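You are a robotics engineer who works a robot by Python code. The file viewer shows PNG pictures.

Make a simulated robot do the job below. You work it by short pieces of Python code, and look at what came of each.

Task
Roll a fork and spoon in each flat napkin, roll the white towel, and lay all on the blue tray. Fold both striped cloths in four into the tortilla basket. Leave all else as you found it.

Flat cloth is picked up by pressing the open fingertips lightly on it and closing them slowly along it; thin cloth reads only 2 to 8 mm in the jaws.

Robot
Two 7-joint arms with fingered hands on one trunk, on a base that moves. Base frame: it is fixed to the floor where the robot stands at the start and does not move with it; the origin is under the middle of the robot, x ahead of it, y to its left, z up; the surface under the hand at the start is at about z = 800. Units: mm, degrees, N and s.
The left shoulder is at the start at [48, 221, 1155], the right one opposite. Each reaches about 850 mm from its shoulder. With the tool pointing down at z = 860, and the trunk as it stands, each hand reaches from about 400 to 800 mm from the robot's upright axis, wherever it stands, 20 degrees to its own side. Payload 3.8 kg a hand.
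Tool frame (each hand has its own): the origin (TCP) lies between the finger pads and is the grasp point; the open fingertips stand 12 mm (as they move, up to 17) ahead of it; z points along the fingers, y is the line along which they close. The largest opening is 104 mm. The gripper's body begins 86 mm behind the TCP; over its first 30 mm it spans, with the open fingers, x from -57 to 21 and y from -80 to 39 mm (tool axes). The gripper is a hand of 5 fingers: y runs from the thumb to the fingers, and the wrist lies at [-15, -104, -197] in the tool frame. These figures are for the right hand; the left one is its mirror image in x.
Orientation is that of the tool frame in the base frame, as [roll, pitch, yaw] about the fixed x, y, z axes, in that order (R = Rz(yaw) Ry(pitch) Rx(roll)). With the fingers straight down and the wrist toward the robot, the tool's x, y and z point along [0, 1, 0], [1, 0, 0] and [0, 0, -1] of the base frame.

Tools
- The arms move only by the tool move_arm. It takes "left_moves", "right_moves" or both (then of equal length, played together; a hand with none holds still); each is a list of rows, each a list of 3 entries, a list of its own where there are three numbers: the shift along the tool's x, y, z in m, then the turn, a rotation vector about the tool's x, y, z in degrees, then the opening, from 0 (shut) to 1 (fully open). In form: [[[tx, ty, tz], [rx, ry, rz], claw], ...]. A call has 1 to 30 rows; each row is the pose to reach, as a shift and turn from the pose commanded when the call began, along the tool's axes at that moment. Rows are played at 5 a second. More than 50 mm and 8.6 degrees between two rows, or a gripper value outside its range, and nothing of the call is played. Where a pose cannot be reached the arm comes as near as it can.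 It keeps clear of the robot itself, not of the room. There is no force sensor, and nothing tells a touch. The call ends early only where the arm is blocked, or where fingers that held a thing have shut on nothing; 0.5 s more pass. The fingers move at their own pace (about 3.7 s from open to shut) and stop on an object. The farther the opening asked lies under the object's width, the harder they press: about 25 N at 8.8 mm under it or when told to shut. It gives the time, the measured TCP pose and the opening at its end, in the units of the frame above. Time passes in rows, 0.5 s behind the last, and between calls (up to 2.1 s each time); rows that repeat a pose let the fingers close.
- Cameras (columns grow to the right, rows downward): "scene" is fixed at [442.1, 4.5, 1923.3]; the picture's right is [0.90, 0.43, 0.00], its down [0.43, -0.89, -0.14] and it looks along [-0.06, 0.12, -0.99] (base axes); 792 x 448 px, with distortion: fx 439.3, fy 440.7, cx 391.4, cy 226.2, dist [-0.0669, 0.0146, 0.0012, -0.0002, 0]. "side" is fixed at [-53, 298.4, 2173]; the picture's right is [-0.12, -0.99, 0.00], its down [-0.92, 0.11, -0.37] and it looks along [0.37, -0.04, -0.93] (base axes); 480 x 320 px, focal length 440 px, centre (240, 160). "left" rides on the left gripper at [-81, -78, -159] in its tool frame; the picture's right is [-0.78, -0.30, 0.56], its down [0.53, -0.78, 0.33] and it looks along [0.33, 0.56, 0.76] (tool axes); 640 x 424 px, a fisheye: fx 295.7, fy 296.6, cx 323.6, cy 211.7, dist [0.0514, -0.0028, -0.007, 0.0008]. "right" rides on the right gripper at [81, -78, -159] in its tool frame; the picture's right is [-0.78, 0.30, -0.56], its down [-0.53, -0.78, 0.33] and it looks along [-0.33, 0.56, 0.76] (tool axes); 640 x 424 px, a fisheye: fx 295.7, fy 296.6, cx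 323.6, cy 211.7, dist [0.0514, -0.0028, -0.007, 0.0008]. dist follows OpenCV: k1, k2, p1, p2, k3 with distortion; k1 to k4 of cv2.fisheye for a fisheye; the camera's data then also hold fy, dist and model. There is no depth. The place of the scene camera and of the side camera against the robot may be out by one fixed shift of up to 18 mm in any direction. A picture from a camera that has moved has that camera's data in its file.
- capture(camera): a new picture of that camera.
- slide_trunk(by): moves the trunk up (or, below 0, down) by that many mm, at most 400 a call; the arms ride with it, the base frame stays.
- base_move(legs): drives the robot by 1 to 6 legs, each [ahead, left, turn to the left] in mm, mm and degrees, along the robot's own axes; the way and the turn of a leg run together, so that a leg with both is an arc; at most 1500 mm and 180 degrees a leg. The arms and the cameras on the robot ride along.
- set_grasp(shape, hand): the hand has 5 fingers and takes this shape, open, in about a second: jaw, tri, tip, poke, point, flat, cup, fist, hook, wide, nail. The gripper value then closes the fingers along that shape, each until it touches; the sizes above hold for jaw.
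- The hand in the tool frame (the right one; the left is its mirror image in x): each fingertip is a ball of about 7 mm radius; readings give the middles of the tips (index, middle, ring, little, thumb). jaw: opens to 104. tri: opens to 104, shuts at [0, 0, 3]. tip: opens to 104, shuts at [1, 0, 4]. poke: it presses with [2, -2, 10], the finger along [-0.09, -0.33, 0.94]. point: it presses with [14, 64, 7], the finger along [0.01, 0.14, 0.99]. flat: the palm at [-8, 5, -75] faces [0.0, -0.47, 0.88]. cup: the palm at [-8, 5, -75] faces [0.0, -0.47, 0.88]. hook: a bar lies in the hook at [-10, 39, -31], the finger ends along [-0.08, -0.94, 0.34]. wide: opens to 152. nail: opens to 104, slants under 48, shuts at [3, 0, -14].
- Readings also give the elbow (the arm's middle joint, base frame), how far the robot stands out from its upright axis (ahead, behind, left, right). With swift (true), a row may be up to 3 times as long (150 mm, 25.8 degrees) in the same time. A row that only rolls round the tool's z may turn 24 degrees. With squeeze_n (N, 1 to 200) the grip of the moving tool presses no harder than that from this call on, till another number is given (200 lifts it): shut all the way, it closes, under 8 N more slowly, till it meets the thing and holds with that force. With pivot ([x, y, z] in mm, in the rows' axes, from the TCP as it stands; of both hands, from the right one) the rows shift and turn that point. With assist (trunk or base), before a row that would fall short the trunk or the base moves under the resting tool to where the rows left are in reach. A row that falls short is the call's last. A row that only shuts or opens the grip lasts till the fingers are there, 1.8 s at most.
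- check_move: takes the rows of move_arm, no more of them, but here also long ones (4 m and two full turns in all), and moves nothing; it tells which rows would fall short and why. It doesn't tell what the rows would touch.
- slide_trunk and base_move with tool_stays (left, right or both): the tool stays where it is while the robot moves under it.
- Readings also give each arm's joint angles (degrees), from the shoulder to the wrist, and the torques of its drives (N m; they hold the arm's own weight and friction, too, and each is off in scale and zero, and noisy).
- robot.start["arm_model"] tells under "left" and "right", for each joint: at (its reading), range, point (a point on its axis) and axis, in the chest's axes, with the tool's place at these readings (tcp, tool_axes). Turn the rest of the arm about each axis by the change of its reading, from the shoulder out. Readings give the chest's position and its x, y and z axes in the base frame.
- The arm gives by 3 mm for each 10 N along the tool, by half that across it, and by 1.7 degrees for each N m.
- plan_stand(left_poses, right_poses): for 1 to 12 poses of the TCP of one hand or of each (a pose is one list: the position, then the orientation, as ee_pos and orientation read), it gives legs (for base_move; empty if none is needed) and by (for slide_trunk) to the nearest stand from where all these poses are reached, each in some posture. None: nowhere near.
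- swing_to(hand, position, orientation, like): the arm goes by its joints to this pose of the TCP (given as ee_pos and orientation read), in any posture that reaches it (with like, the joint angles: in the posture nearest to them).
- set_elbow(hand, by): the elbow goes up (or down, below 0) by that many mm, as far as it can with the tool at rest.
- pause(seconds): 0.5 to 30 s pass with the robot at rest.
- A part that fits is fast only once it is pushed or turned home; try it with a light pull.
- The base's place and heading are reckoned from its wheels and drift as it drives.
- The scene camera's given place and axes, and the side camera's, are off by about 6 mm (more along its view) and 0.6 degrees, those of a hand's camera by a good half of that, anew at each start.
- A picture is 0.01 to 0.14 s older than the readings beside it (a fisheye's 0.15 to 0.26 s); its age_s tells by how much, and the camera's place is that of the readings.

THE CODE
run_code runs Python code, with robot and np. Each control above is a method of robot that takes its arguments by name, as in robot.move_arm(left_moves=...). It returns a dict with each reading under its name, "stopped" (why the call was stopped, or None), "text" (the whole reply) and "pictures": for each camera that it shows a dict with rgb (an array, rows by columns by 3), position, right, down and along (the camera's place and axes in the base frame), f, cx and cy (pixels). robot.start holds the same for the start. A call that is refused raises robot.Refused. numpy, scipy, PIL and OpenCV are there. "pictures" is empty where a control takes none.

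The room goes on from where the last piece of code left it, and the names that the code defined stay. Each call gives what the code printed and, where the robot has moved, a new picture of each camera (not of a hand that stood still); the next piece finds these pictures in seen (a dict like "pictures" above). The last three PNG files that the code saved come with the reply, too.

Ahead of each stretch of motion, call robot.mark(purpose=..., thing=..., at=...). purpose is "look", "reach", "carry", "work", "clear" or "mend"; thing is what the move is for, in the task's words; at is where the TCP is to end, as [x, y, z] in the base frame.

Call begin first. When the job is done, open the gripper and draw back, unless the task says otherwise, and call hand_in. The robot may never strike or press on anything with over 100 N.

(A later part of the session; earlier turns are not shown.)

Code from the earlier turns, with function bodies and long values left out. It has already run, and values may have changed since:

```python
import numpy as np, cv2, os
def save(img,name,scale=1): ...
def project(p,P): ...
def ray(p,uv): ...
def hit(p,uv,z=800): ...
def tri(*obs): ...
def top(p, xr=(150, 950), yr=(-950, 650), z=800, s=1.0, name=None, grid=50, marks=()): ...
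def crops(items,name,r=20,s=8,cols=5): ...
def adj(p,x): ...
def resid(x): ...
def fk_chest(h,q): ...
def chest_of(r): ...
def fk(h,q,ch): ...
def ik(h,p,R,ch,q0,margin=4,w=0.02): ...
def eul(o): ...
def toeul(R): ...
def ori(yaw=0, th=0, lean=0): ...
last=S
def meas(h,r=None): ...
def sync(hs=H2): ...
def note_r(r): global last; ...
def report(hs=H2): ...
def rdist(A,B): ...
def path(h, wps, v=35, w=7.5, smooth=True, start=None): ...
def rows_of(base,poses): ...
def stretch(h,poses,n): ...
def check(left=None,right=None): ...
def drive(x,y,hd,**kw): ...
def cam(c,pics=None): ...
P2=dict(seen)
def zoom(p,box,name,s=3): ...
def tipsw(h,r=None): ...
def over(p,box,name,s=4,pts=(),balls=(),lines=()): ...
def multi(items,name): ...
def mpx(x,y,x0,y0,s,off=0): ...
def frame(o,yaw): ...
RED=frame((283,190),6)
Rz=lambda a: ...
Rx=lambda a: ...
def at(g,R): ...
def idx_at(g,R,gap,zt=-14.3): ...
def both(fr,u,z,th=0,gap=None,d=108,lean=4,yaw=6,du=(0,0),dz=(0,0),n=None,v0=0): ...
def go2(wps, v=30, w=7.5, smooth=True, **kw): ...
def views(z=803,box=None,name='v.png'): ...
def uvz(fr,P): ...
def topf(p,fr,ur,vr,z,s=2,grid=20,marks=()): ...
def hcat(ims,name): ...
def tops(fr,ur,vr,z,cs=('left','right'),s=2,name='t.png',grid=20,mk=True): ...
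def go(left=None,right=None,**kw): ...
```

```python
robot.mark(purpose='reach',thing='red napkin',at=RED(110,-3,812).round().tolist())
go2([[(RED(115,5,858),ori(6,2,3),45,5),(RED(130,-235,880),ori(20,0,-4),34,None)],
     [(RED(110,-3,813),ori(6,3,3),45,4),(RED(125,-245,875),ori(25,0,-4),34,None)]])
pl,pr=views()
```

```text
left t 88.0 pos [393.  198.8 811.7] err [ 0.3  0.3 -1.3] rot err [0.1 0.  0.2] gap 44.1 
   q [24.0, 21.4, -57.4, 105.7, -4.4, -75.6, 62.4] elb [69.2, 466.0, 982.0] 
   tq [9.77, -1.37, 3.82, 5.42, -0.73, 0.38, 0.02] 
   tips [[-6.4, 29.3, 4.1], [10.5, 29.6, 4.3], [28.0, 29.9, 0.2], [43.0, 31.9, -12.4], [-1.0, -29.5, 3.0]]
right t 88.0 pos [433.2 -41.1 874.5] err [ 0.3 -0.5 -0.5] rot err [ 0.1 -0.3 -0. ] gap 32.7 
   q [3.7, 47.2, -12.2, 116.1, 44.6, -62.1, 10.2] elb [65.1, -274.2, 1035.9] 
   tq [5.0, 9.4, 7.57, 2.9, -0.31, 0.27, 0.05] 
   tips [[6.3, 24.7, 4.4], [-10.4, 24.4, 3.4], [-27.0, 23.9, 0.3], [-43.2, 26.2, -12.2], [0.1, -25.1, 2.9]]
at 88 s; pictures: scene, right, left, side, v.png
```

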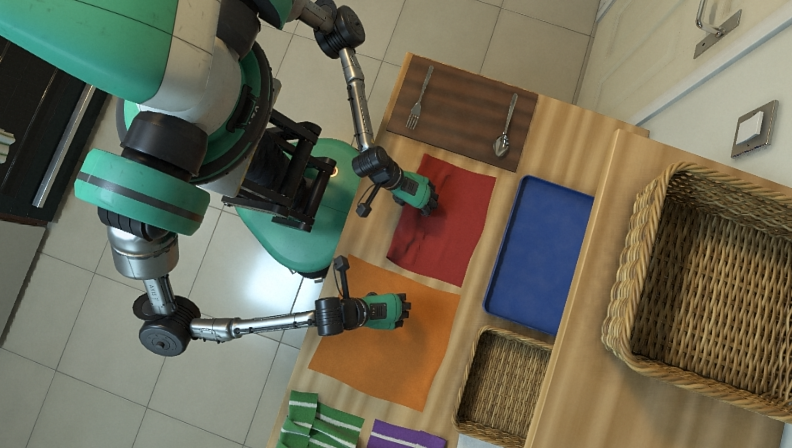

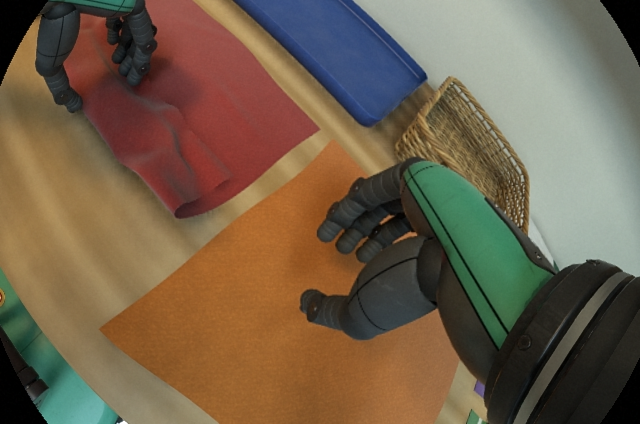

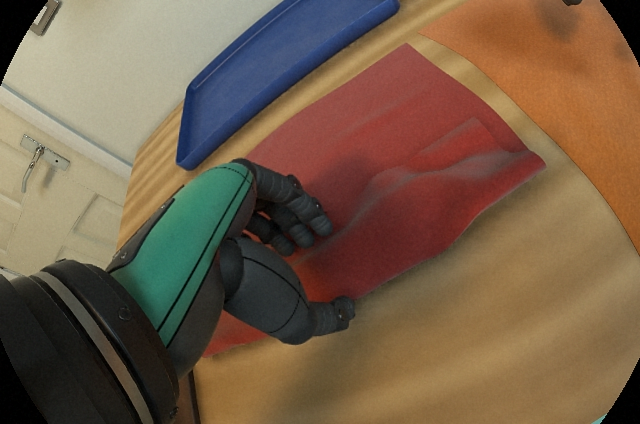

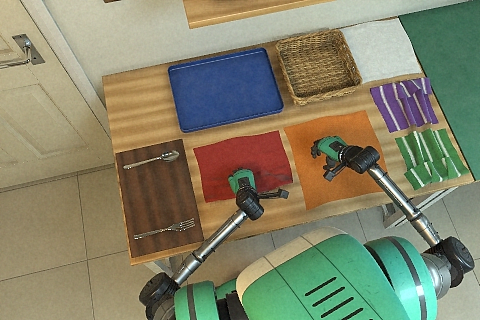

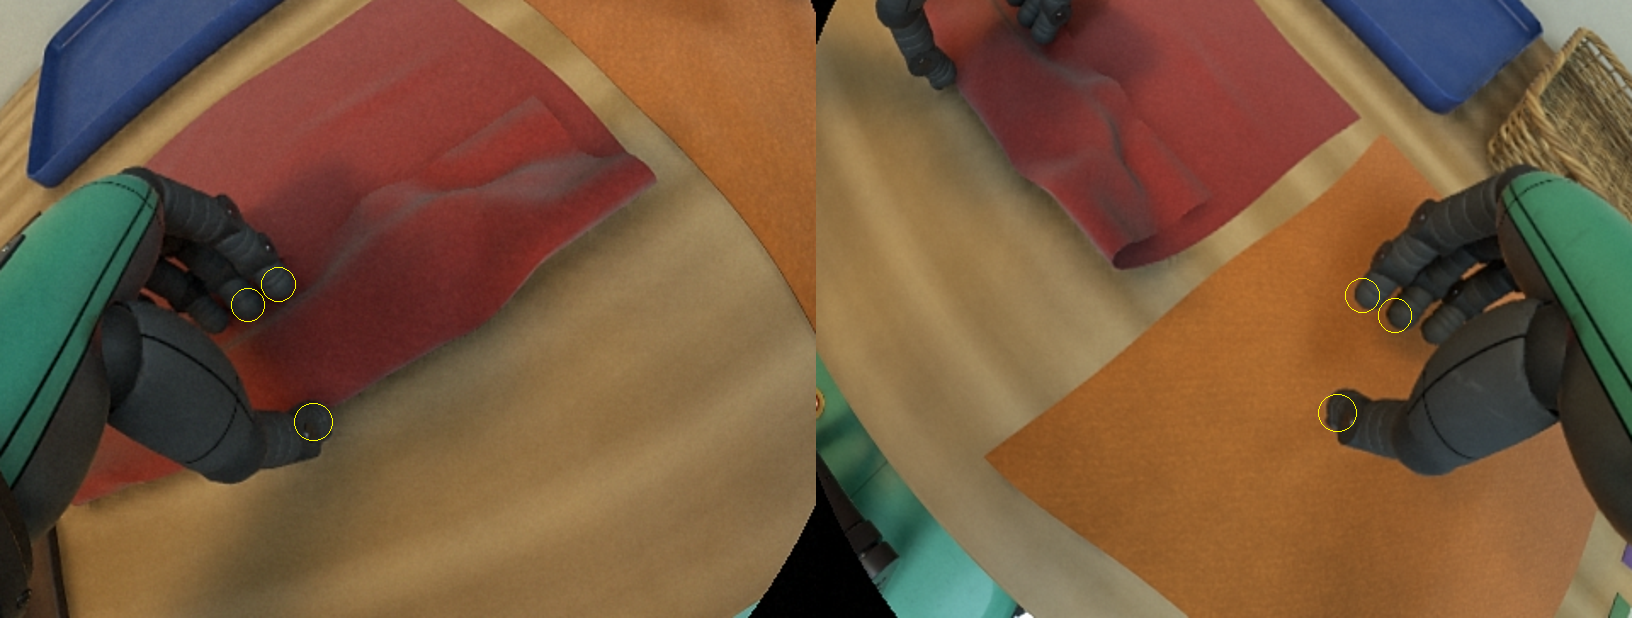

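```python
go(path('left',[(RED(110,-3,810.5),ori(6,3,3),45,1),(RED(126,-3,810.5),ori(6,3,3),8,8),(RED(126,-3,810.5),None,0,3)],smooth=False),squeeze_n=15)
pl,pr=views()
zoom(pr,(20,0,340,240),'z.png',4)
```

```text
left t 91.2 pos [408.7 200.  810.6] err [ 0.1 -0.2  0.1] rot err [ 0.2 -0.1  0.2] gap 9.1 
   q [25.5, 20.2, -56.7, 102.7, -3.3, -74.3, 61.3] elb [76.8, 462.1, 983.0] 
   tq [9.9, -1.03, 3.53, 5.03, -0.65, 0.29, 0.03] 
   tips [[-6.9, 10.5, 3.7], [10.6, 10.2, 2.2], [27.4, 8.7, 0.3], [42.8, 9.4, -12.0], [-1.5, -7.0, 1.7]]
at 91 s; pictures: scene, left, side, v.png, z.png
```

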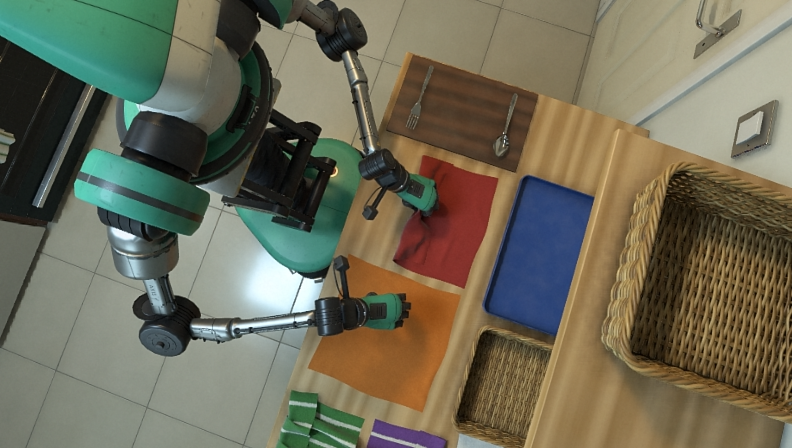

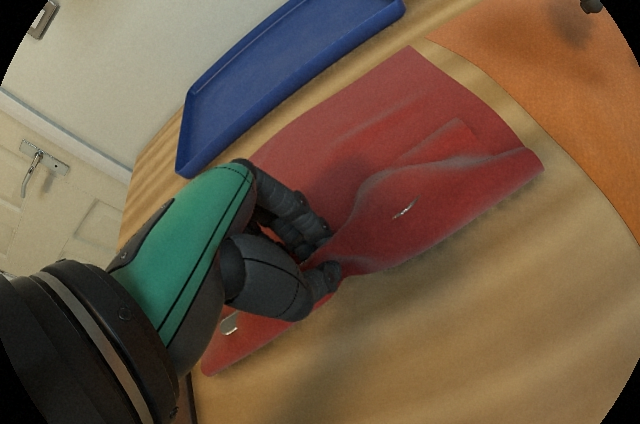

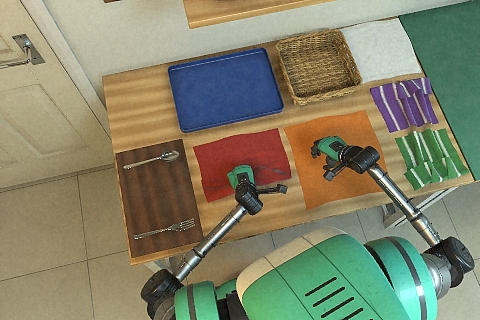

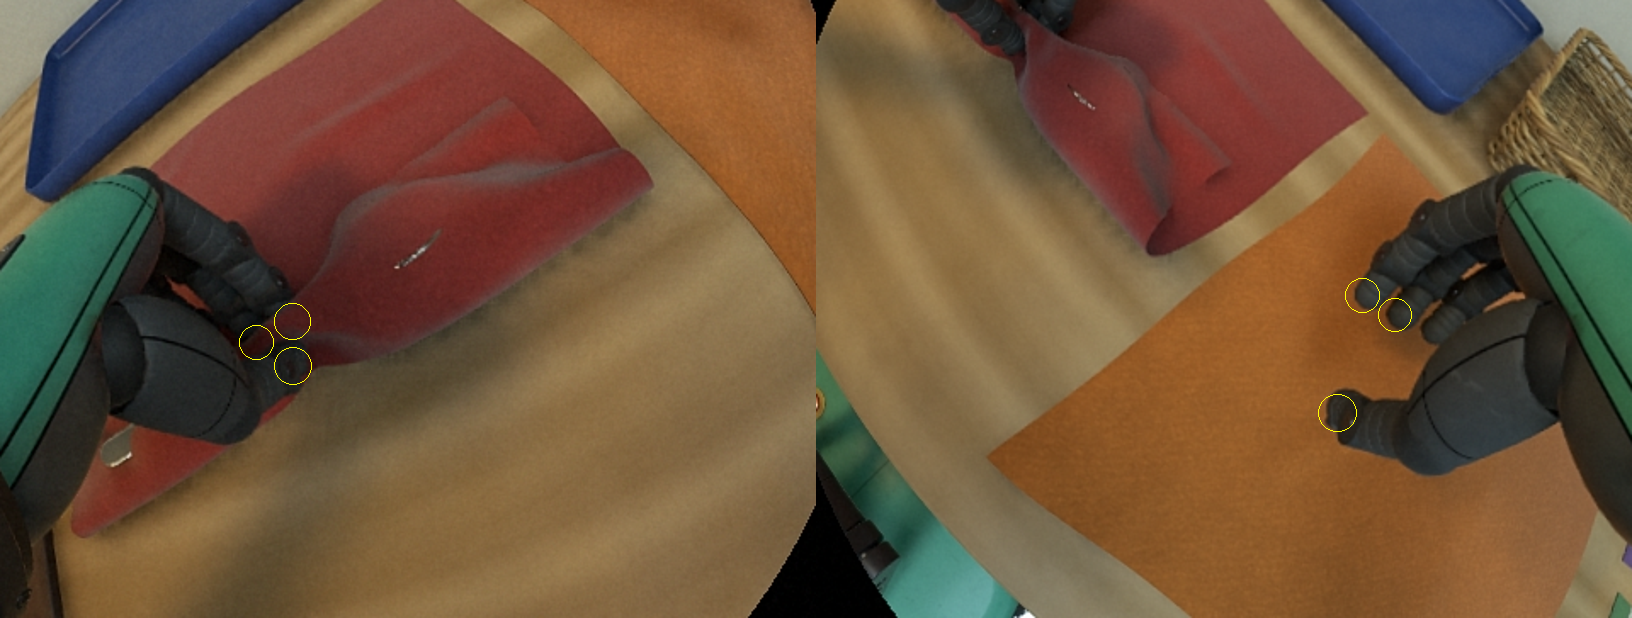

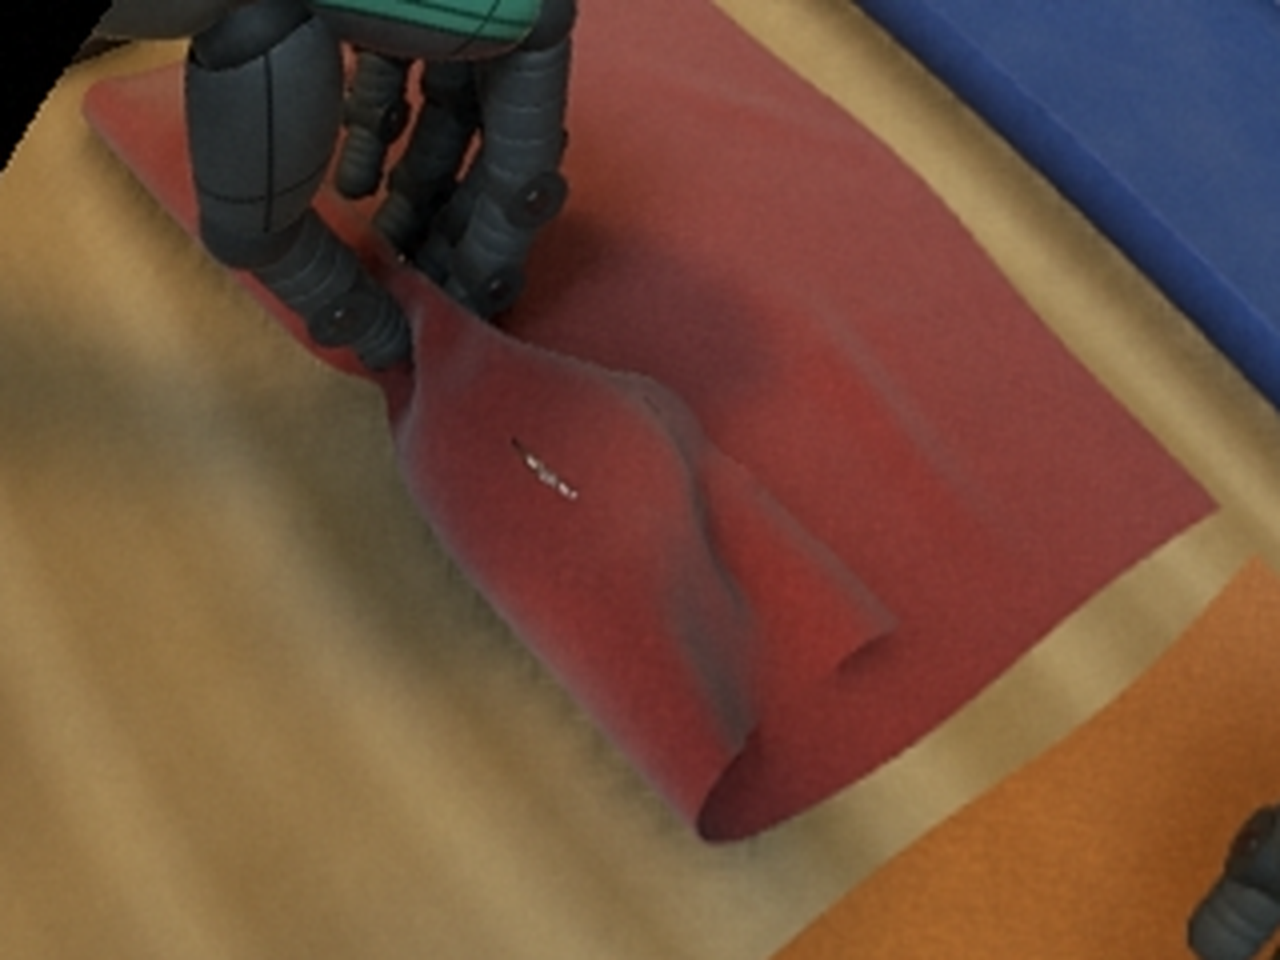

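```python
sc=cam('scene'); sd=cam('side')
multi([(pl,(190,280,310,390),6),(sc,(385,140,465,280),5),(sd,(185,135,300,215),4)],'m.png')
print(hit(pl,(228,326),812),uvz(RED,hit(pl,(228,326),812)),uvz(RED,hit(pl,(405,210),820)))
```

```text
[392.2356251 294.1037059 812.       ] [119.51902132  92.11518288 812.        ] [126.29195746 -65.92984284 820.        ]
at 93 s; pictures: m.png
```

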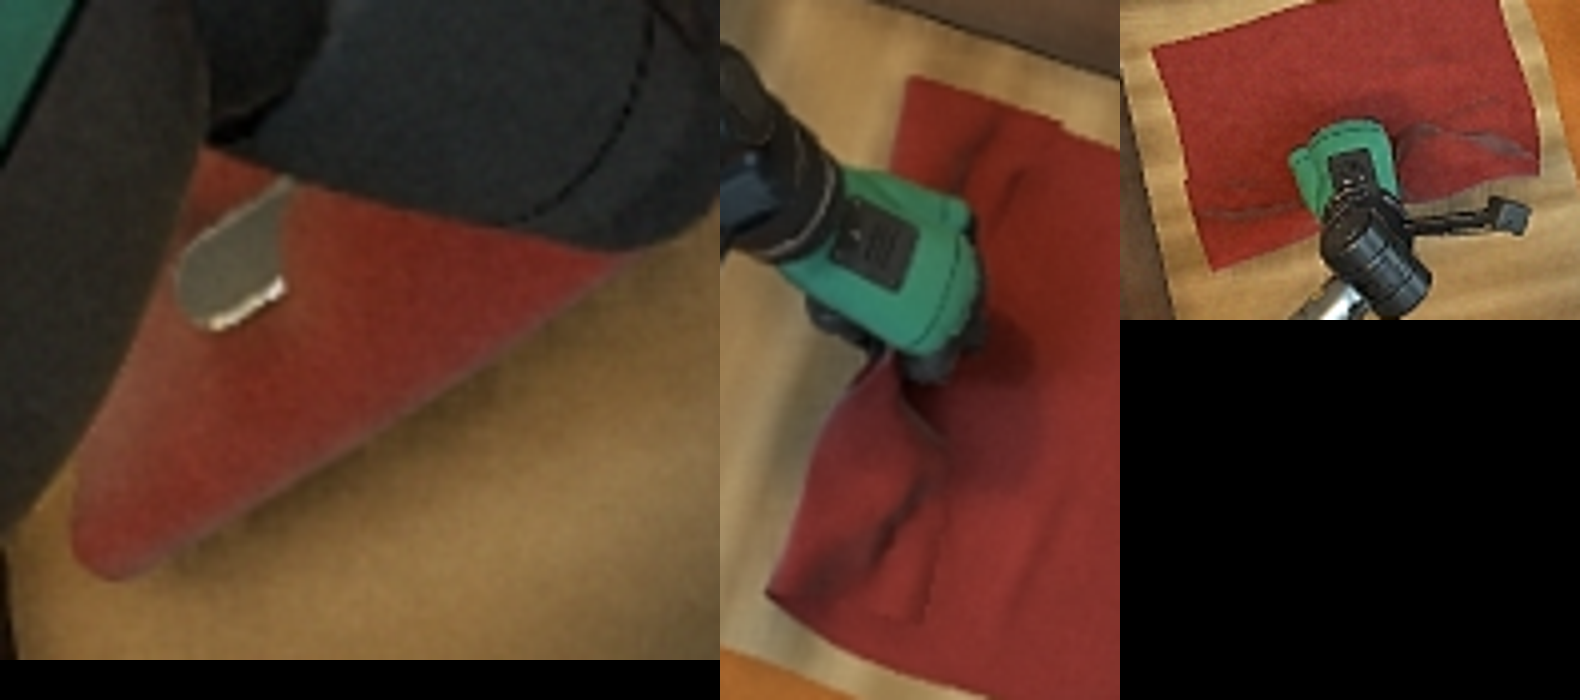

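```python
pl2=cam('left'); pr2=cam('right')
multi([(pl2,(190,100,560,390),2.5),(pr2,(20,0,340,240),2.2)],'m.png')
```

```text
at 93 s; pictures: m.png
```

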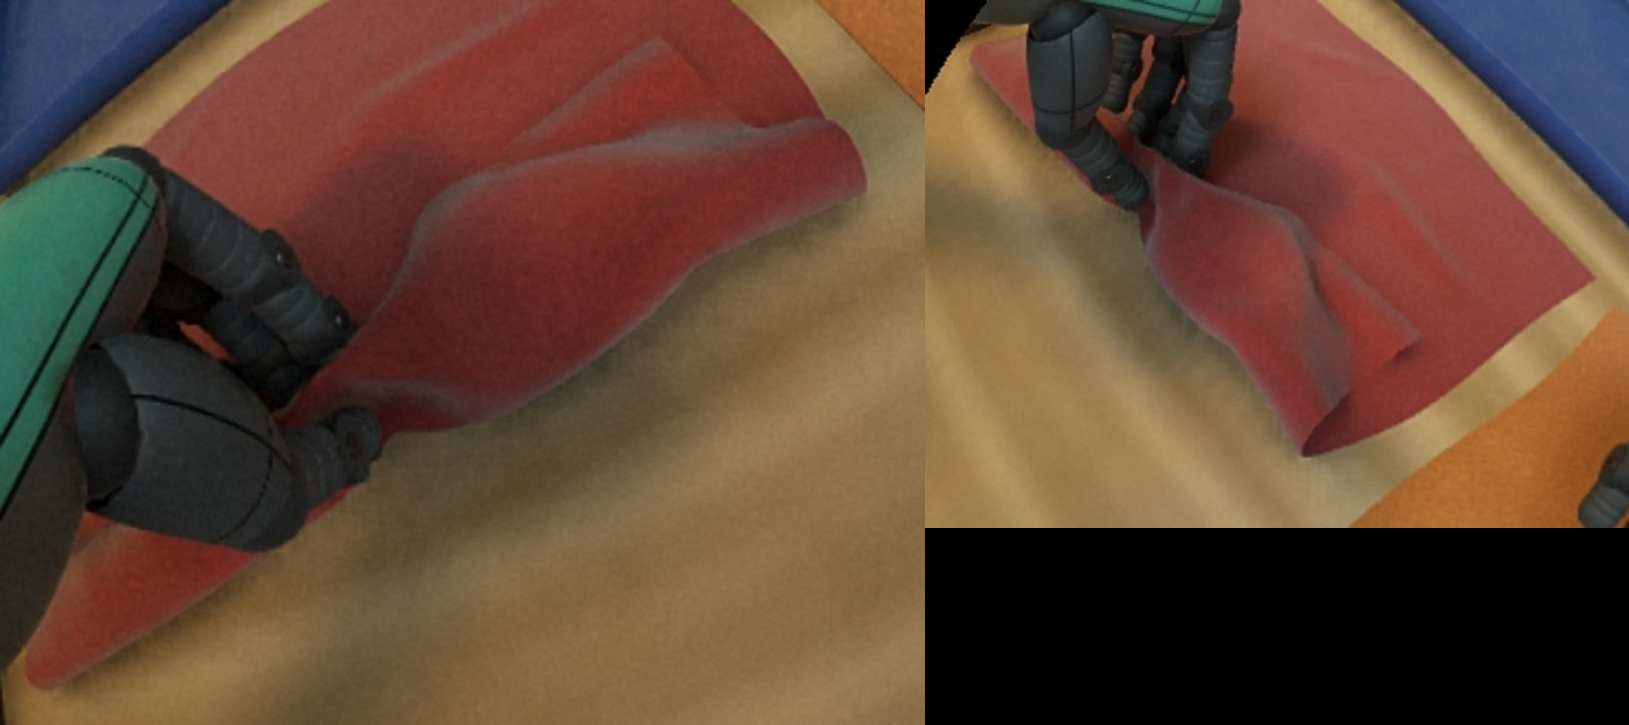

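```python
robot.mark(purpose='work',thing='red napkin',at=RED(190,-3,824).round().tolist())
go(path('left',[(RED(134,-3,830),ori(6,-10,3),0,3),(RED(152,-3,848),ori(6,-28,3),0,3),(RED(176,-3,846),ori(6,-44,3),0,3)]),squeeze_n=15)
pl,pr=cam('left'),cam('right')
multi([(pl,(100,0,640,424),1.6),(pr,(20,0,340,240),2.4)],'m.png')
```

```text
left t 94.9 pos [458.5 204.4 846.1] err [ 0.2 -1.   0.1] rot err [-0.1  0.2 -0.3] gap 4.6 
   q [56.4, -3.7, -42.0, 44.5, 36.2, -95.3, 32.6] elb [211.9, 359.1, 1083.0] 
   tq [17.26, -1.83, 2.33, 5.44, -0.01, -0.15, 0.0] 
   tips [[-6.9, 10.5, 3.7], [11.2, 6.8, 2.2], [26.6, 3.4, -1.1], [43.1, 6.1, -11.9], [-0.7, -2.6, 1.1]]
at 95 s; pictures: scene, left, side, m.png
```

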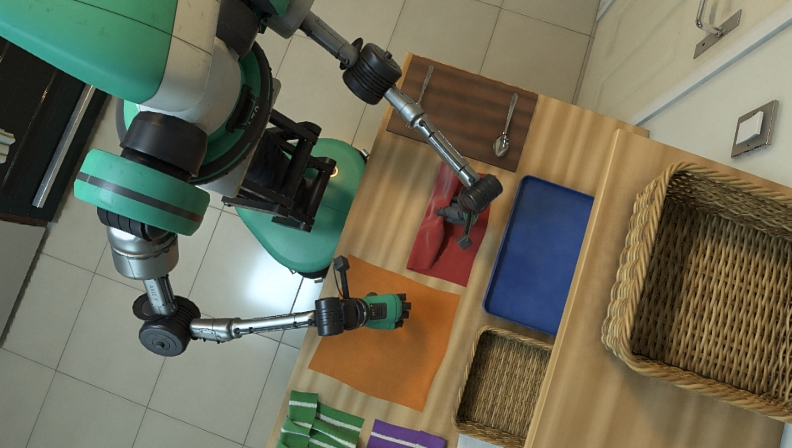

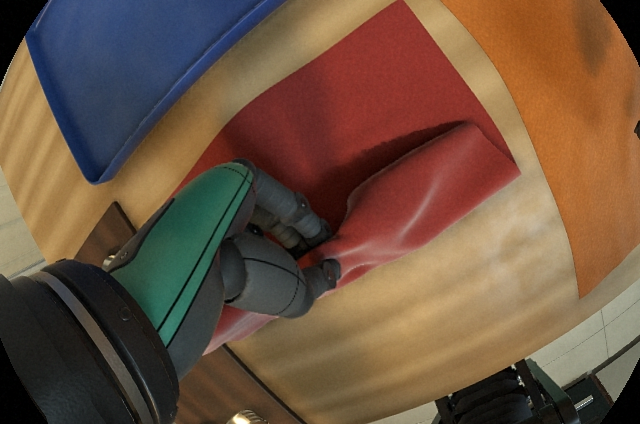

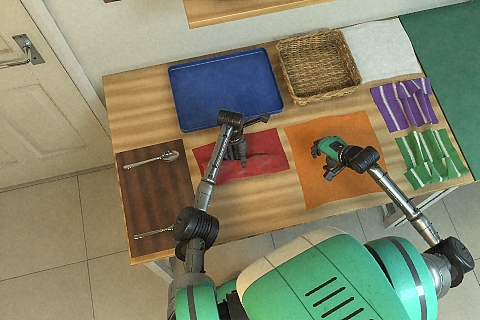

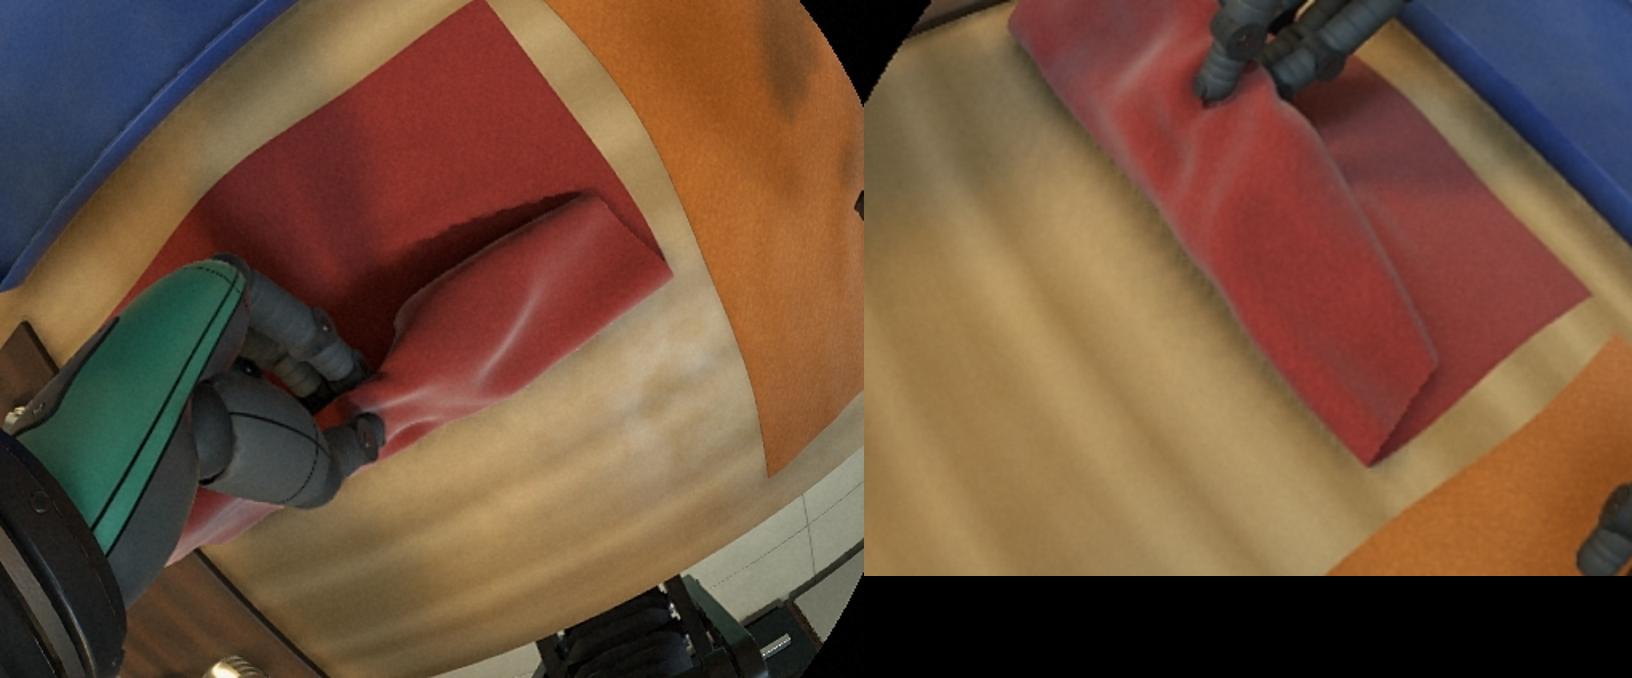

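```python
tops(RED,(80,330),(-190,190),815,cs=('left','right'),s=2)
tops(RED,(80,330),(-190,190),810,cs=('scene','side'),s=2,name='t2.png')
```

```text
at 95 s; pictures: t.png, t2.png
```

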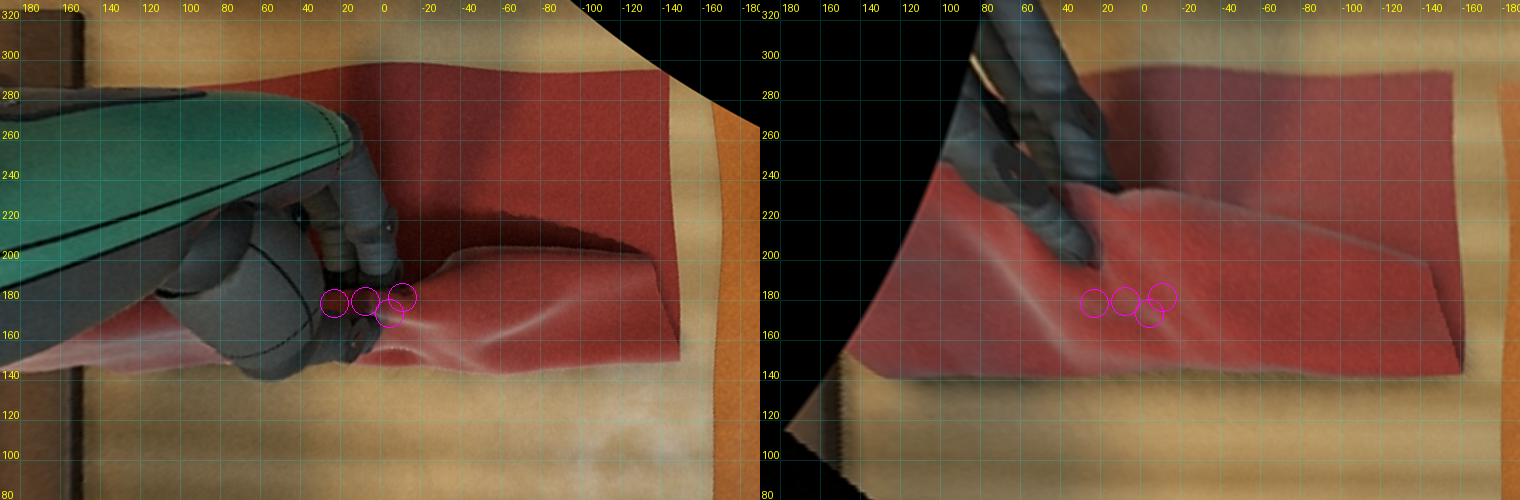

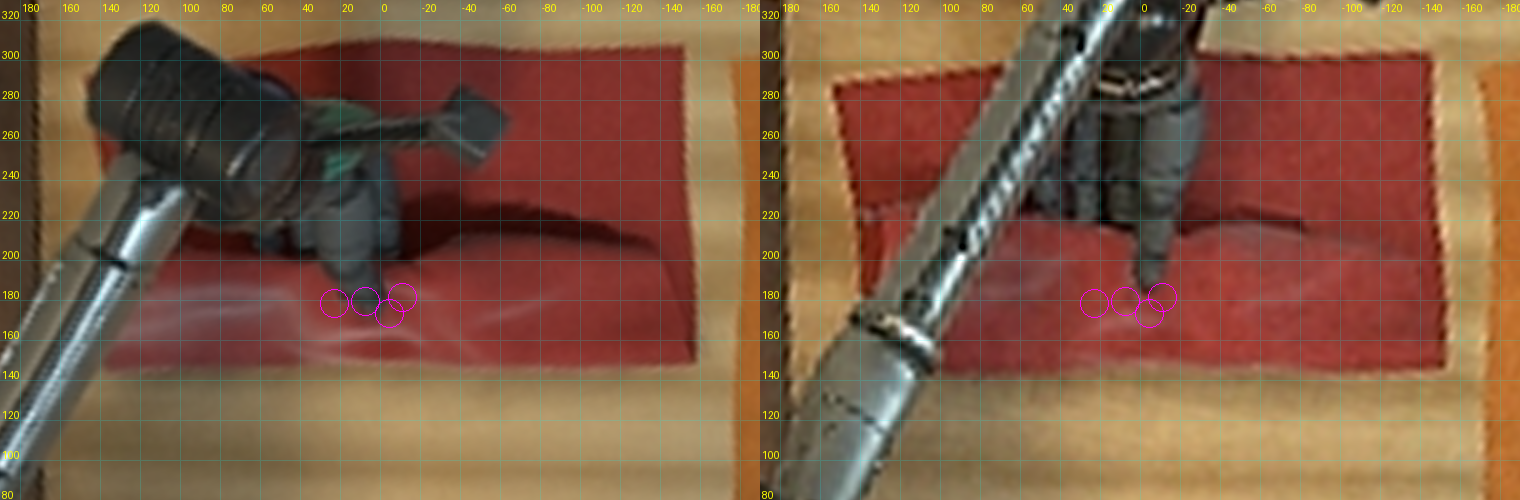

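```python
go(path('left',[(RED(181,-3,825),ori(6,-46,3),0,3),(RED(183,-3,828),ori(6,-46,3),24,5),(RED(203,-3,846),ori(6,-40,3),30,3),(RED(200,-3,872),ori(6,-15,3),42,4)]))
pl,pr=cam('left'),cam('right')
multi([(pl,(100,0,640,424),1.6),(pr,(20,0,340,240),2.4)],'m.png')
tops(RED,(80,330),(-190,190),812,cs=('left','scene'),s=2,mk=False)
```

```text
left t 99.4 pos [482.3 208.  871.1] err [ 0.1  0.1 -0.9] rot err [ 0.1 -0.1  0.1] gap 41.4 
   q [58.9, 18.2, -68.8, 81.1, 39.5, -78.5, 58.3] elb [197.9, 461.9, 1088.1] 
   tq [15.85, -1.25, 6.69, 3.44, -0.49, 0.1, 0.01] 
   tips [[-6.3, 27.7, 4.7], [11.2, 28.0, 3.7], [27.0, 28.1, -0.6], [43.7, 31.1, -11.5], [0.0, -27.6, 2.5]]
at 99 s; pictures: scene, left, side, m.png, t.png
```

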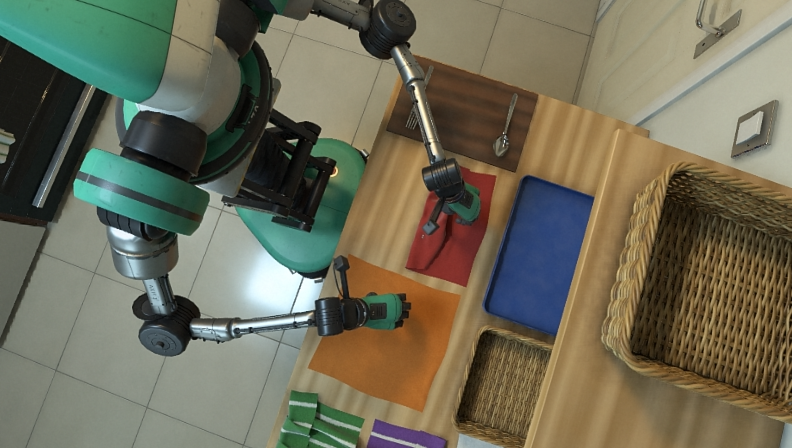

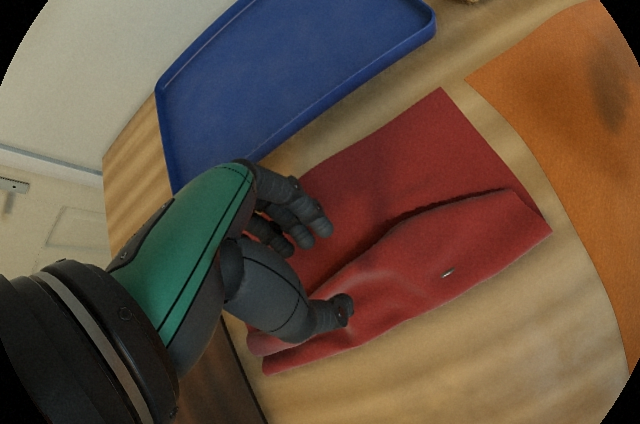

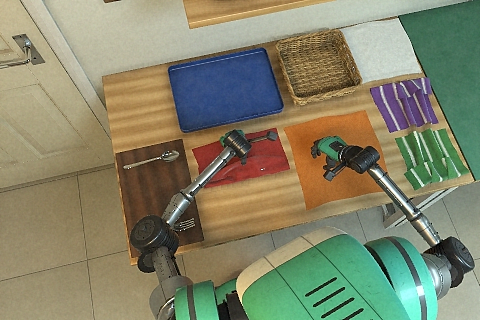

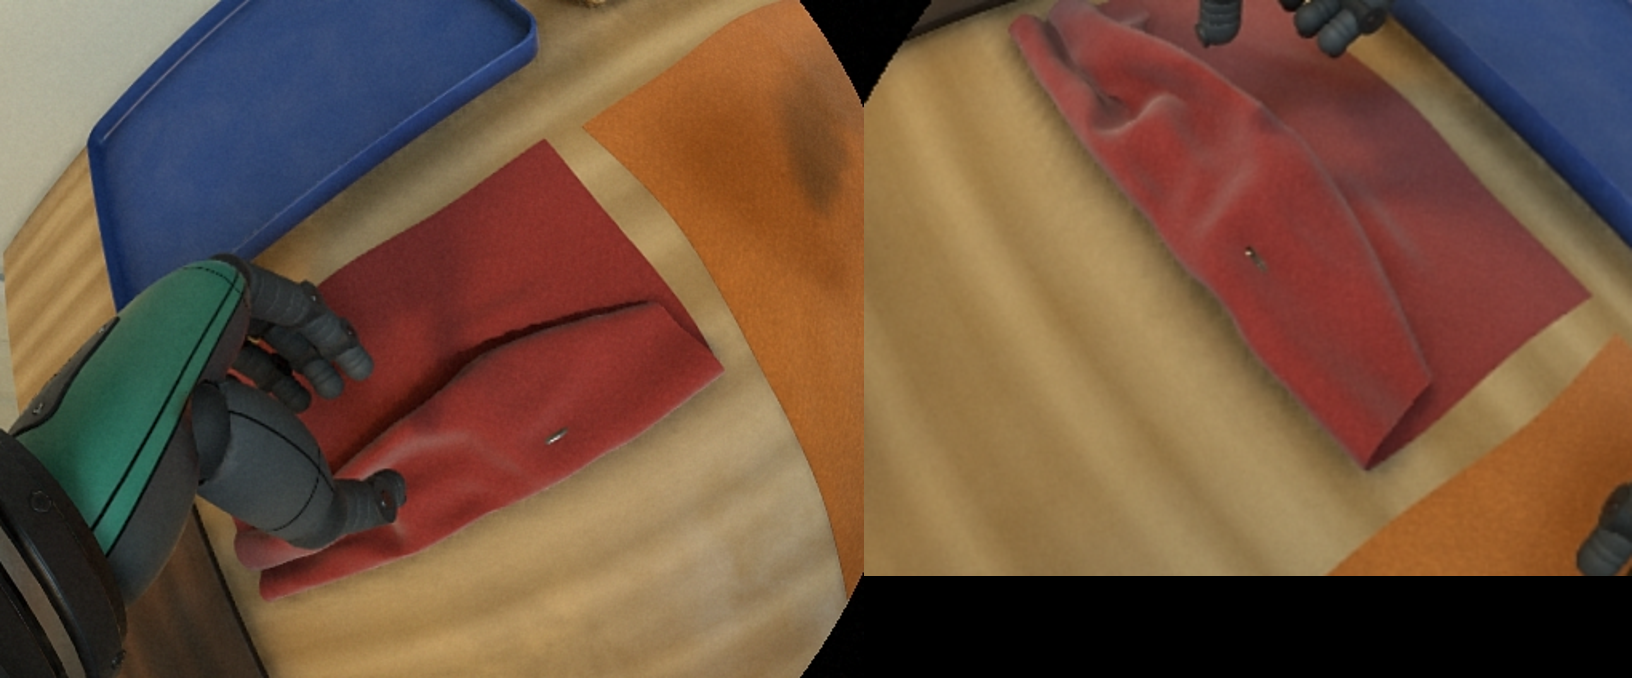

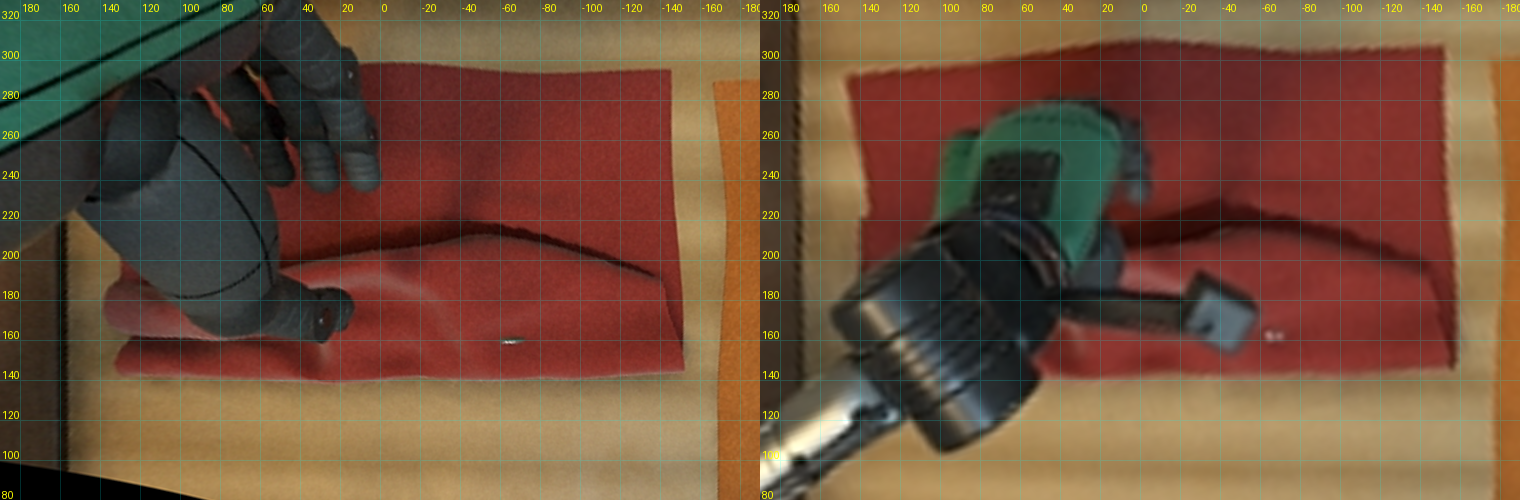

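```python
sc=cam('scene'); sd=cam('side'); pl=cam('left'); pr=cam('right')
def enh(q,g=0.7):
    q=dict(q); q['rgb']=(255*(q['rgb']/255.)**g).astype(np.uint8); return q
multi([(enh(pl),(220,270,380,390),5),(enh(pr),(40,0,200,100),5)],'m.png')
multi([(enh(sc),(400,150,500,290),5),(enh(sd),(185,125,300,200),8)],'m2.png')
```

```text
at 99 s; pictures: m.png, m2.png
```

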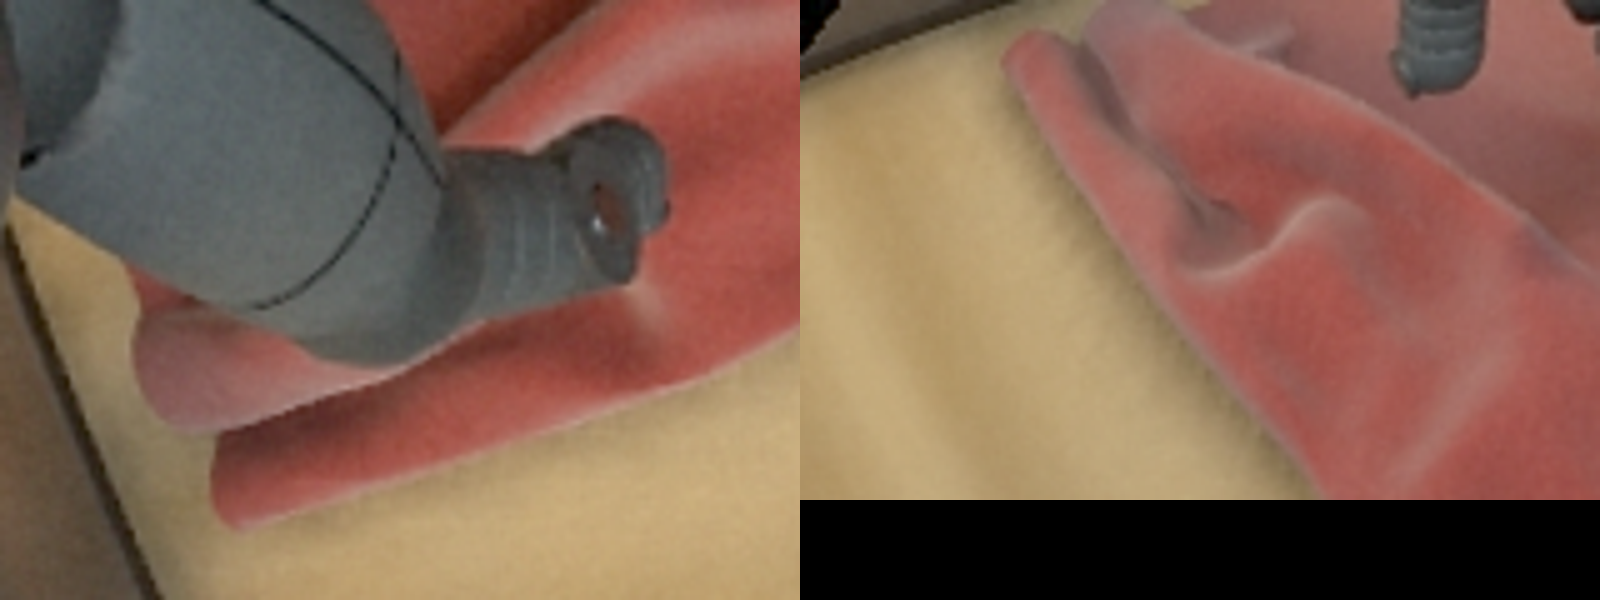

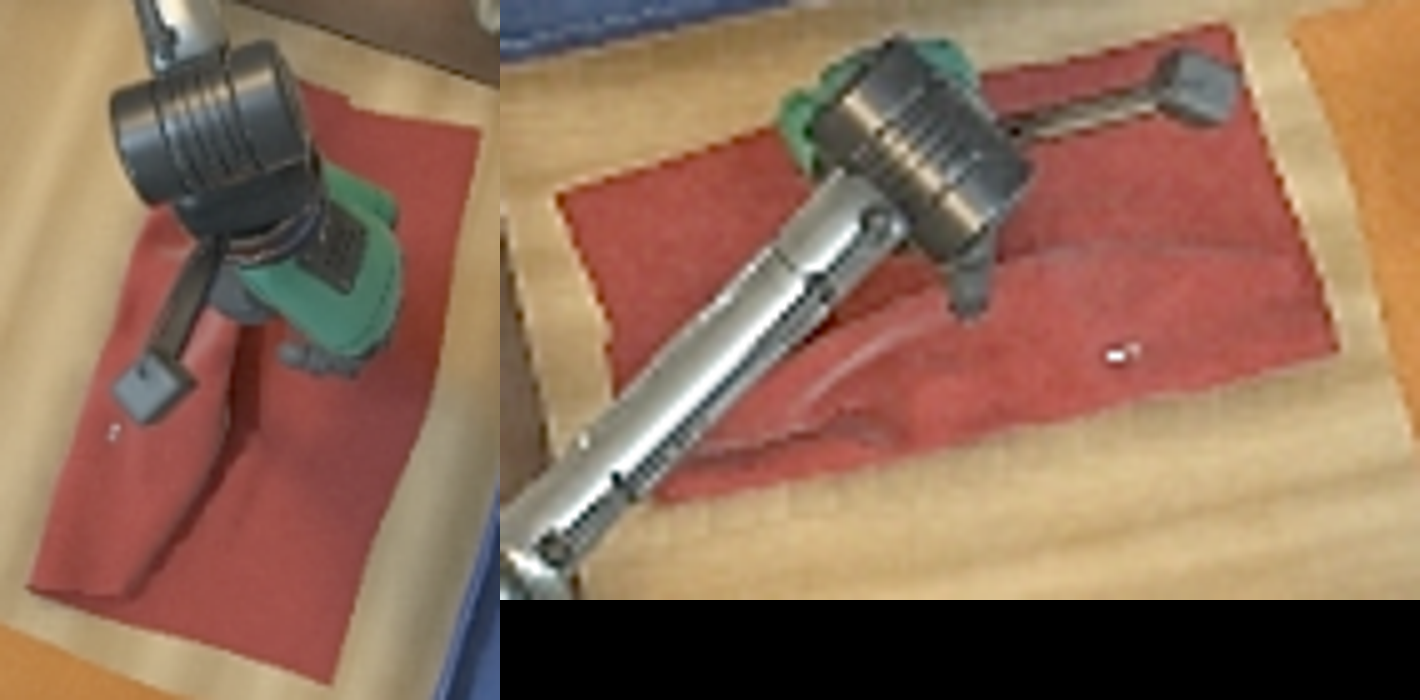

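```python
multi([(P2['right'],(0,290,200,424),4),(P2['scene'],(220,100,380,280),4)],'m.png')
sc=cam('scene')
for z in (400,500,600,700,780): print(z,uvz(RED,hit(sc,(335,168),z)).round(),uvz(RED,hit(sc,(317,226),z)).round(),'waist',uvz(RED,hit(sc,(268,140),z+200)).round())
```

```text
400 [-201.  113.  400.] [-187. -104.  400.] waist [-390.   85.  600.]
500 [-179.   91.  500.] [-166. -111.  500.] waist [-350.   63.  700.]
600 [-157.   70.  600.] [-145. -118.  600.] waist [-311.   41.  800.]
700 [-135.   49.  700.] [-124. -125.  700.] waist [-271.   18.  900.]
780 [-118.   32.  780.] [-107. -131.  780.] waist [-240.    0.  980.]
at 99 s; pictures: m.png
```

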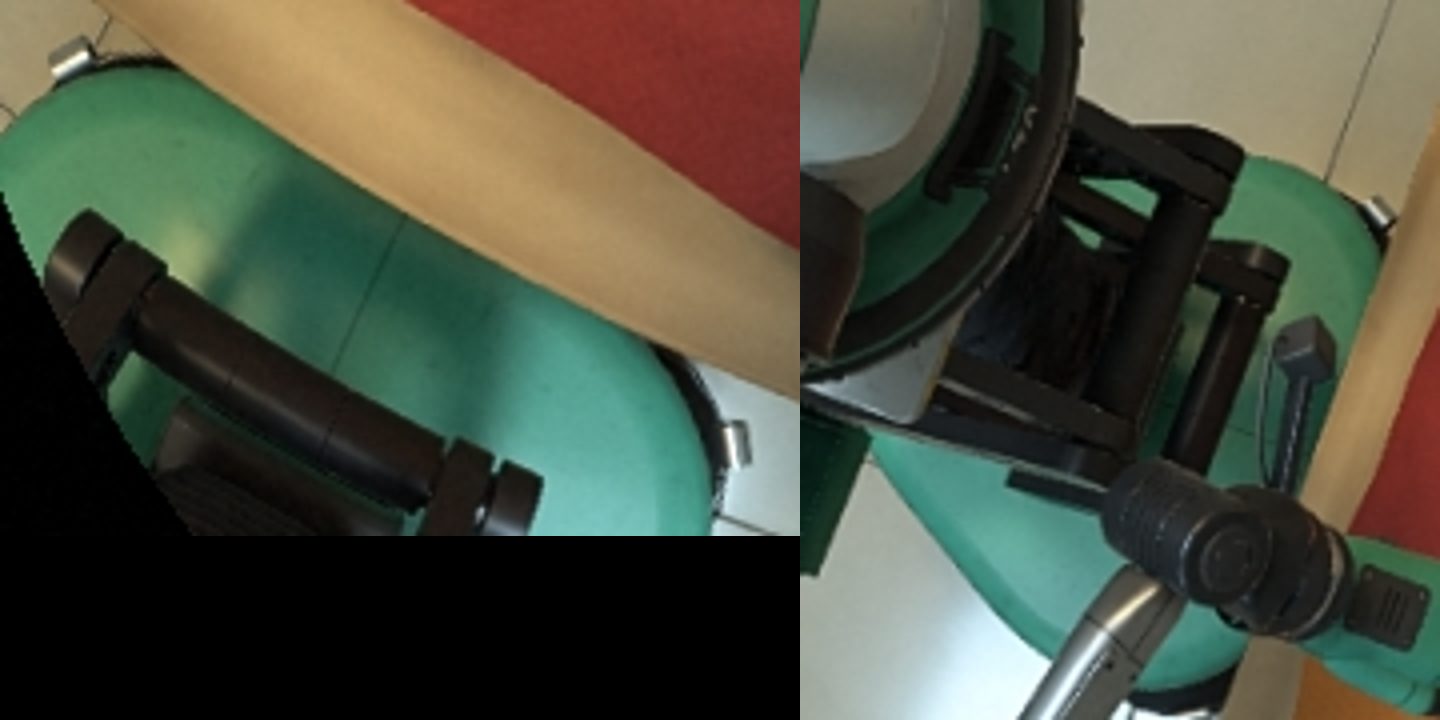

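```python
robot.mark(purpose='mend',thing='red napkin',at=RED(175,105,818).round().tolist())
b=last['robot x, y, heading']; a=np.radians(6)
drive(b[0]+100*np.cos(a),b[1]+100*np.sin(a),6.0,tool_stays='left')
go(path('left',[(RED(177,100,862),ori(6,-8,4),32,4)]))
pl=cam('left')
tops(RED,(80,330),(-190,190),812,cs=('left','scene'),s=2)
save(enh(pl)['rgb'],'z.png',2)
```

```text
base [60.5, 158.3, 6.2] None
left t 103.4 pos [449.8 307.8 862.2] err [ 1.2 -0.2  0.2] rot err [-0.  -0.  -0.1] gap 31.5 
   q [45.4, 50.2, -70.3, 122.2, 29.6, -75.2, 71.7] elb [187.9, 602.9, 1090.0] 
   tq [11.4, 2.5, 6.32, 3.16, -0.47, 0.08, -0.06] 
   tips [[-6.3, 21.7, 4.1], [10.8, 23.1, 3.7], [28.5, 24.5, -0.6], [43.4, 24.9, -12.6], [0.0, -22.1, 2.9]]
at 103 s; pictures: scene, right, left, side, t.png, z.png
```

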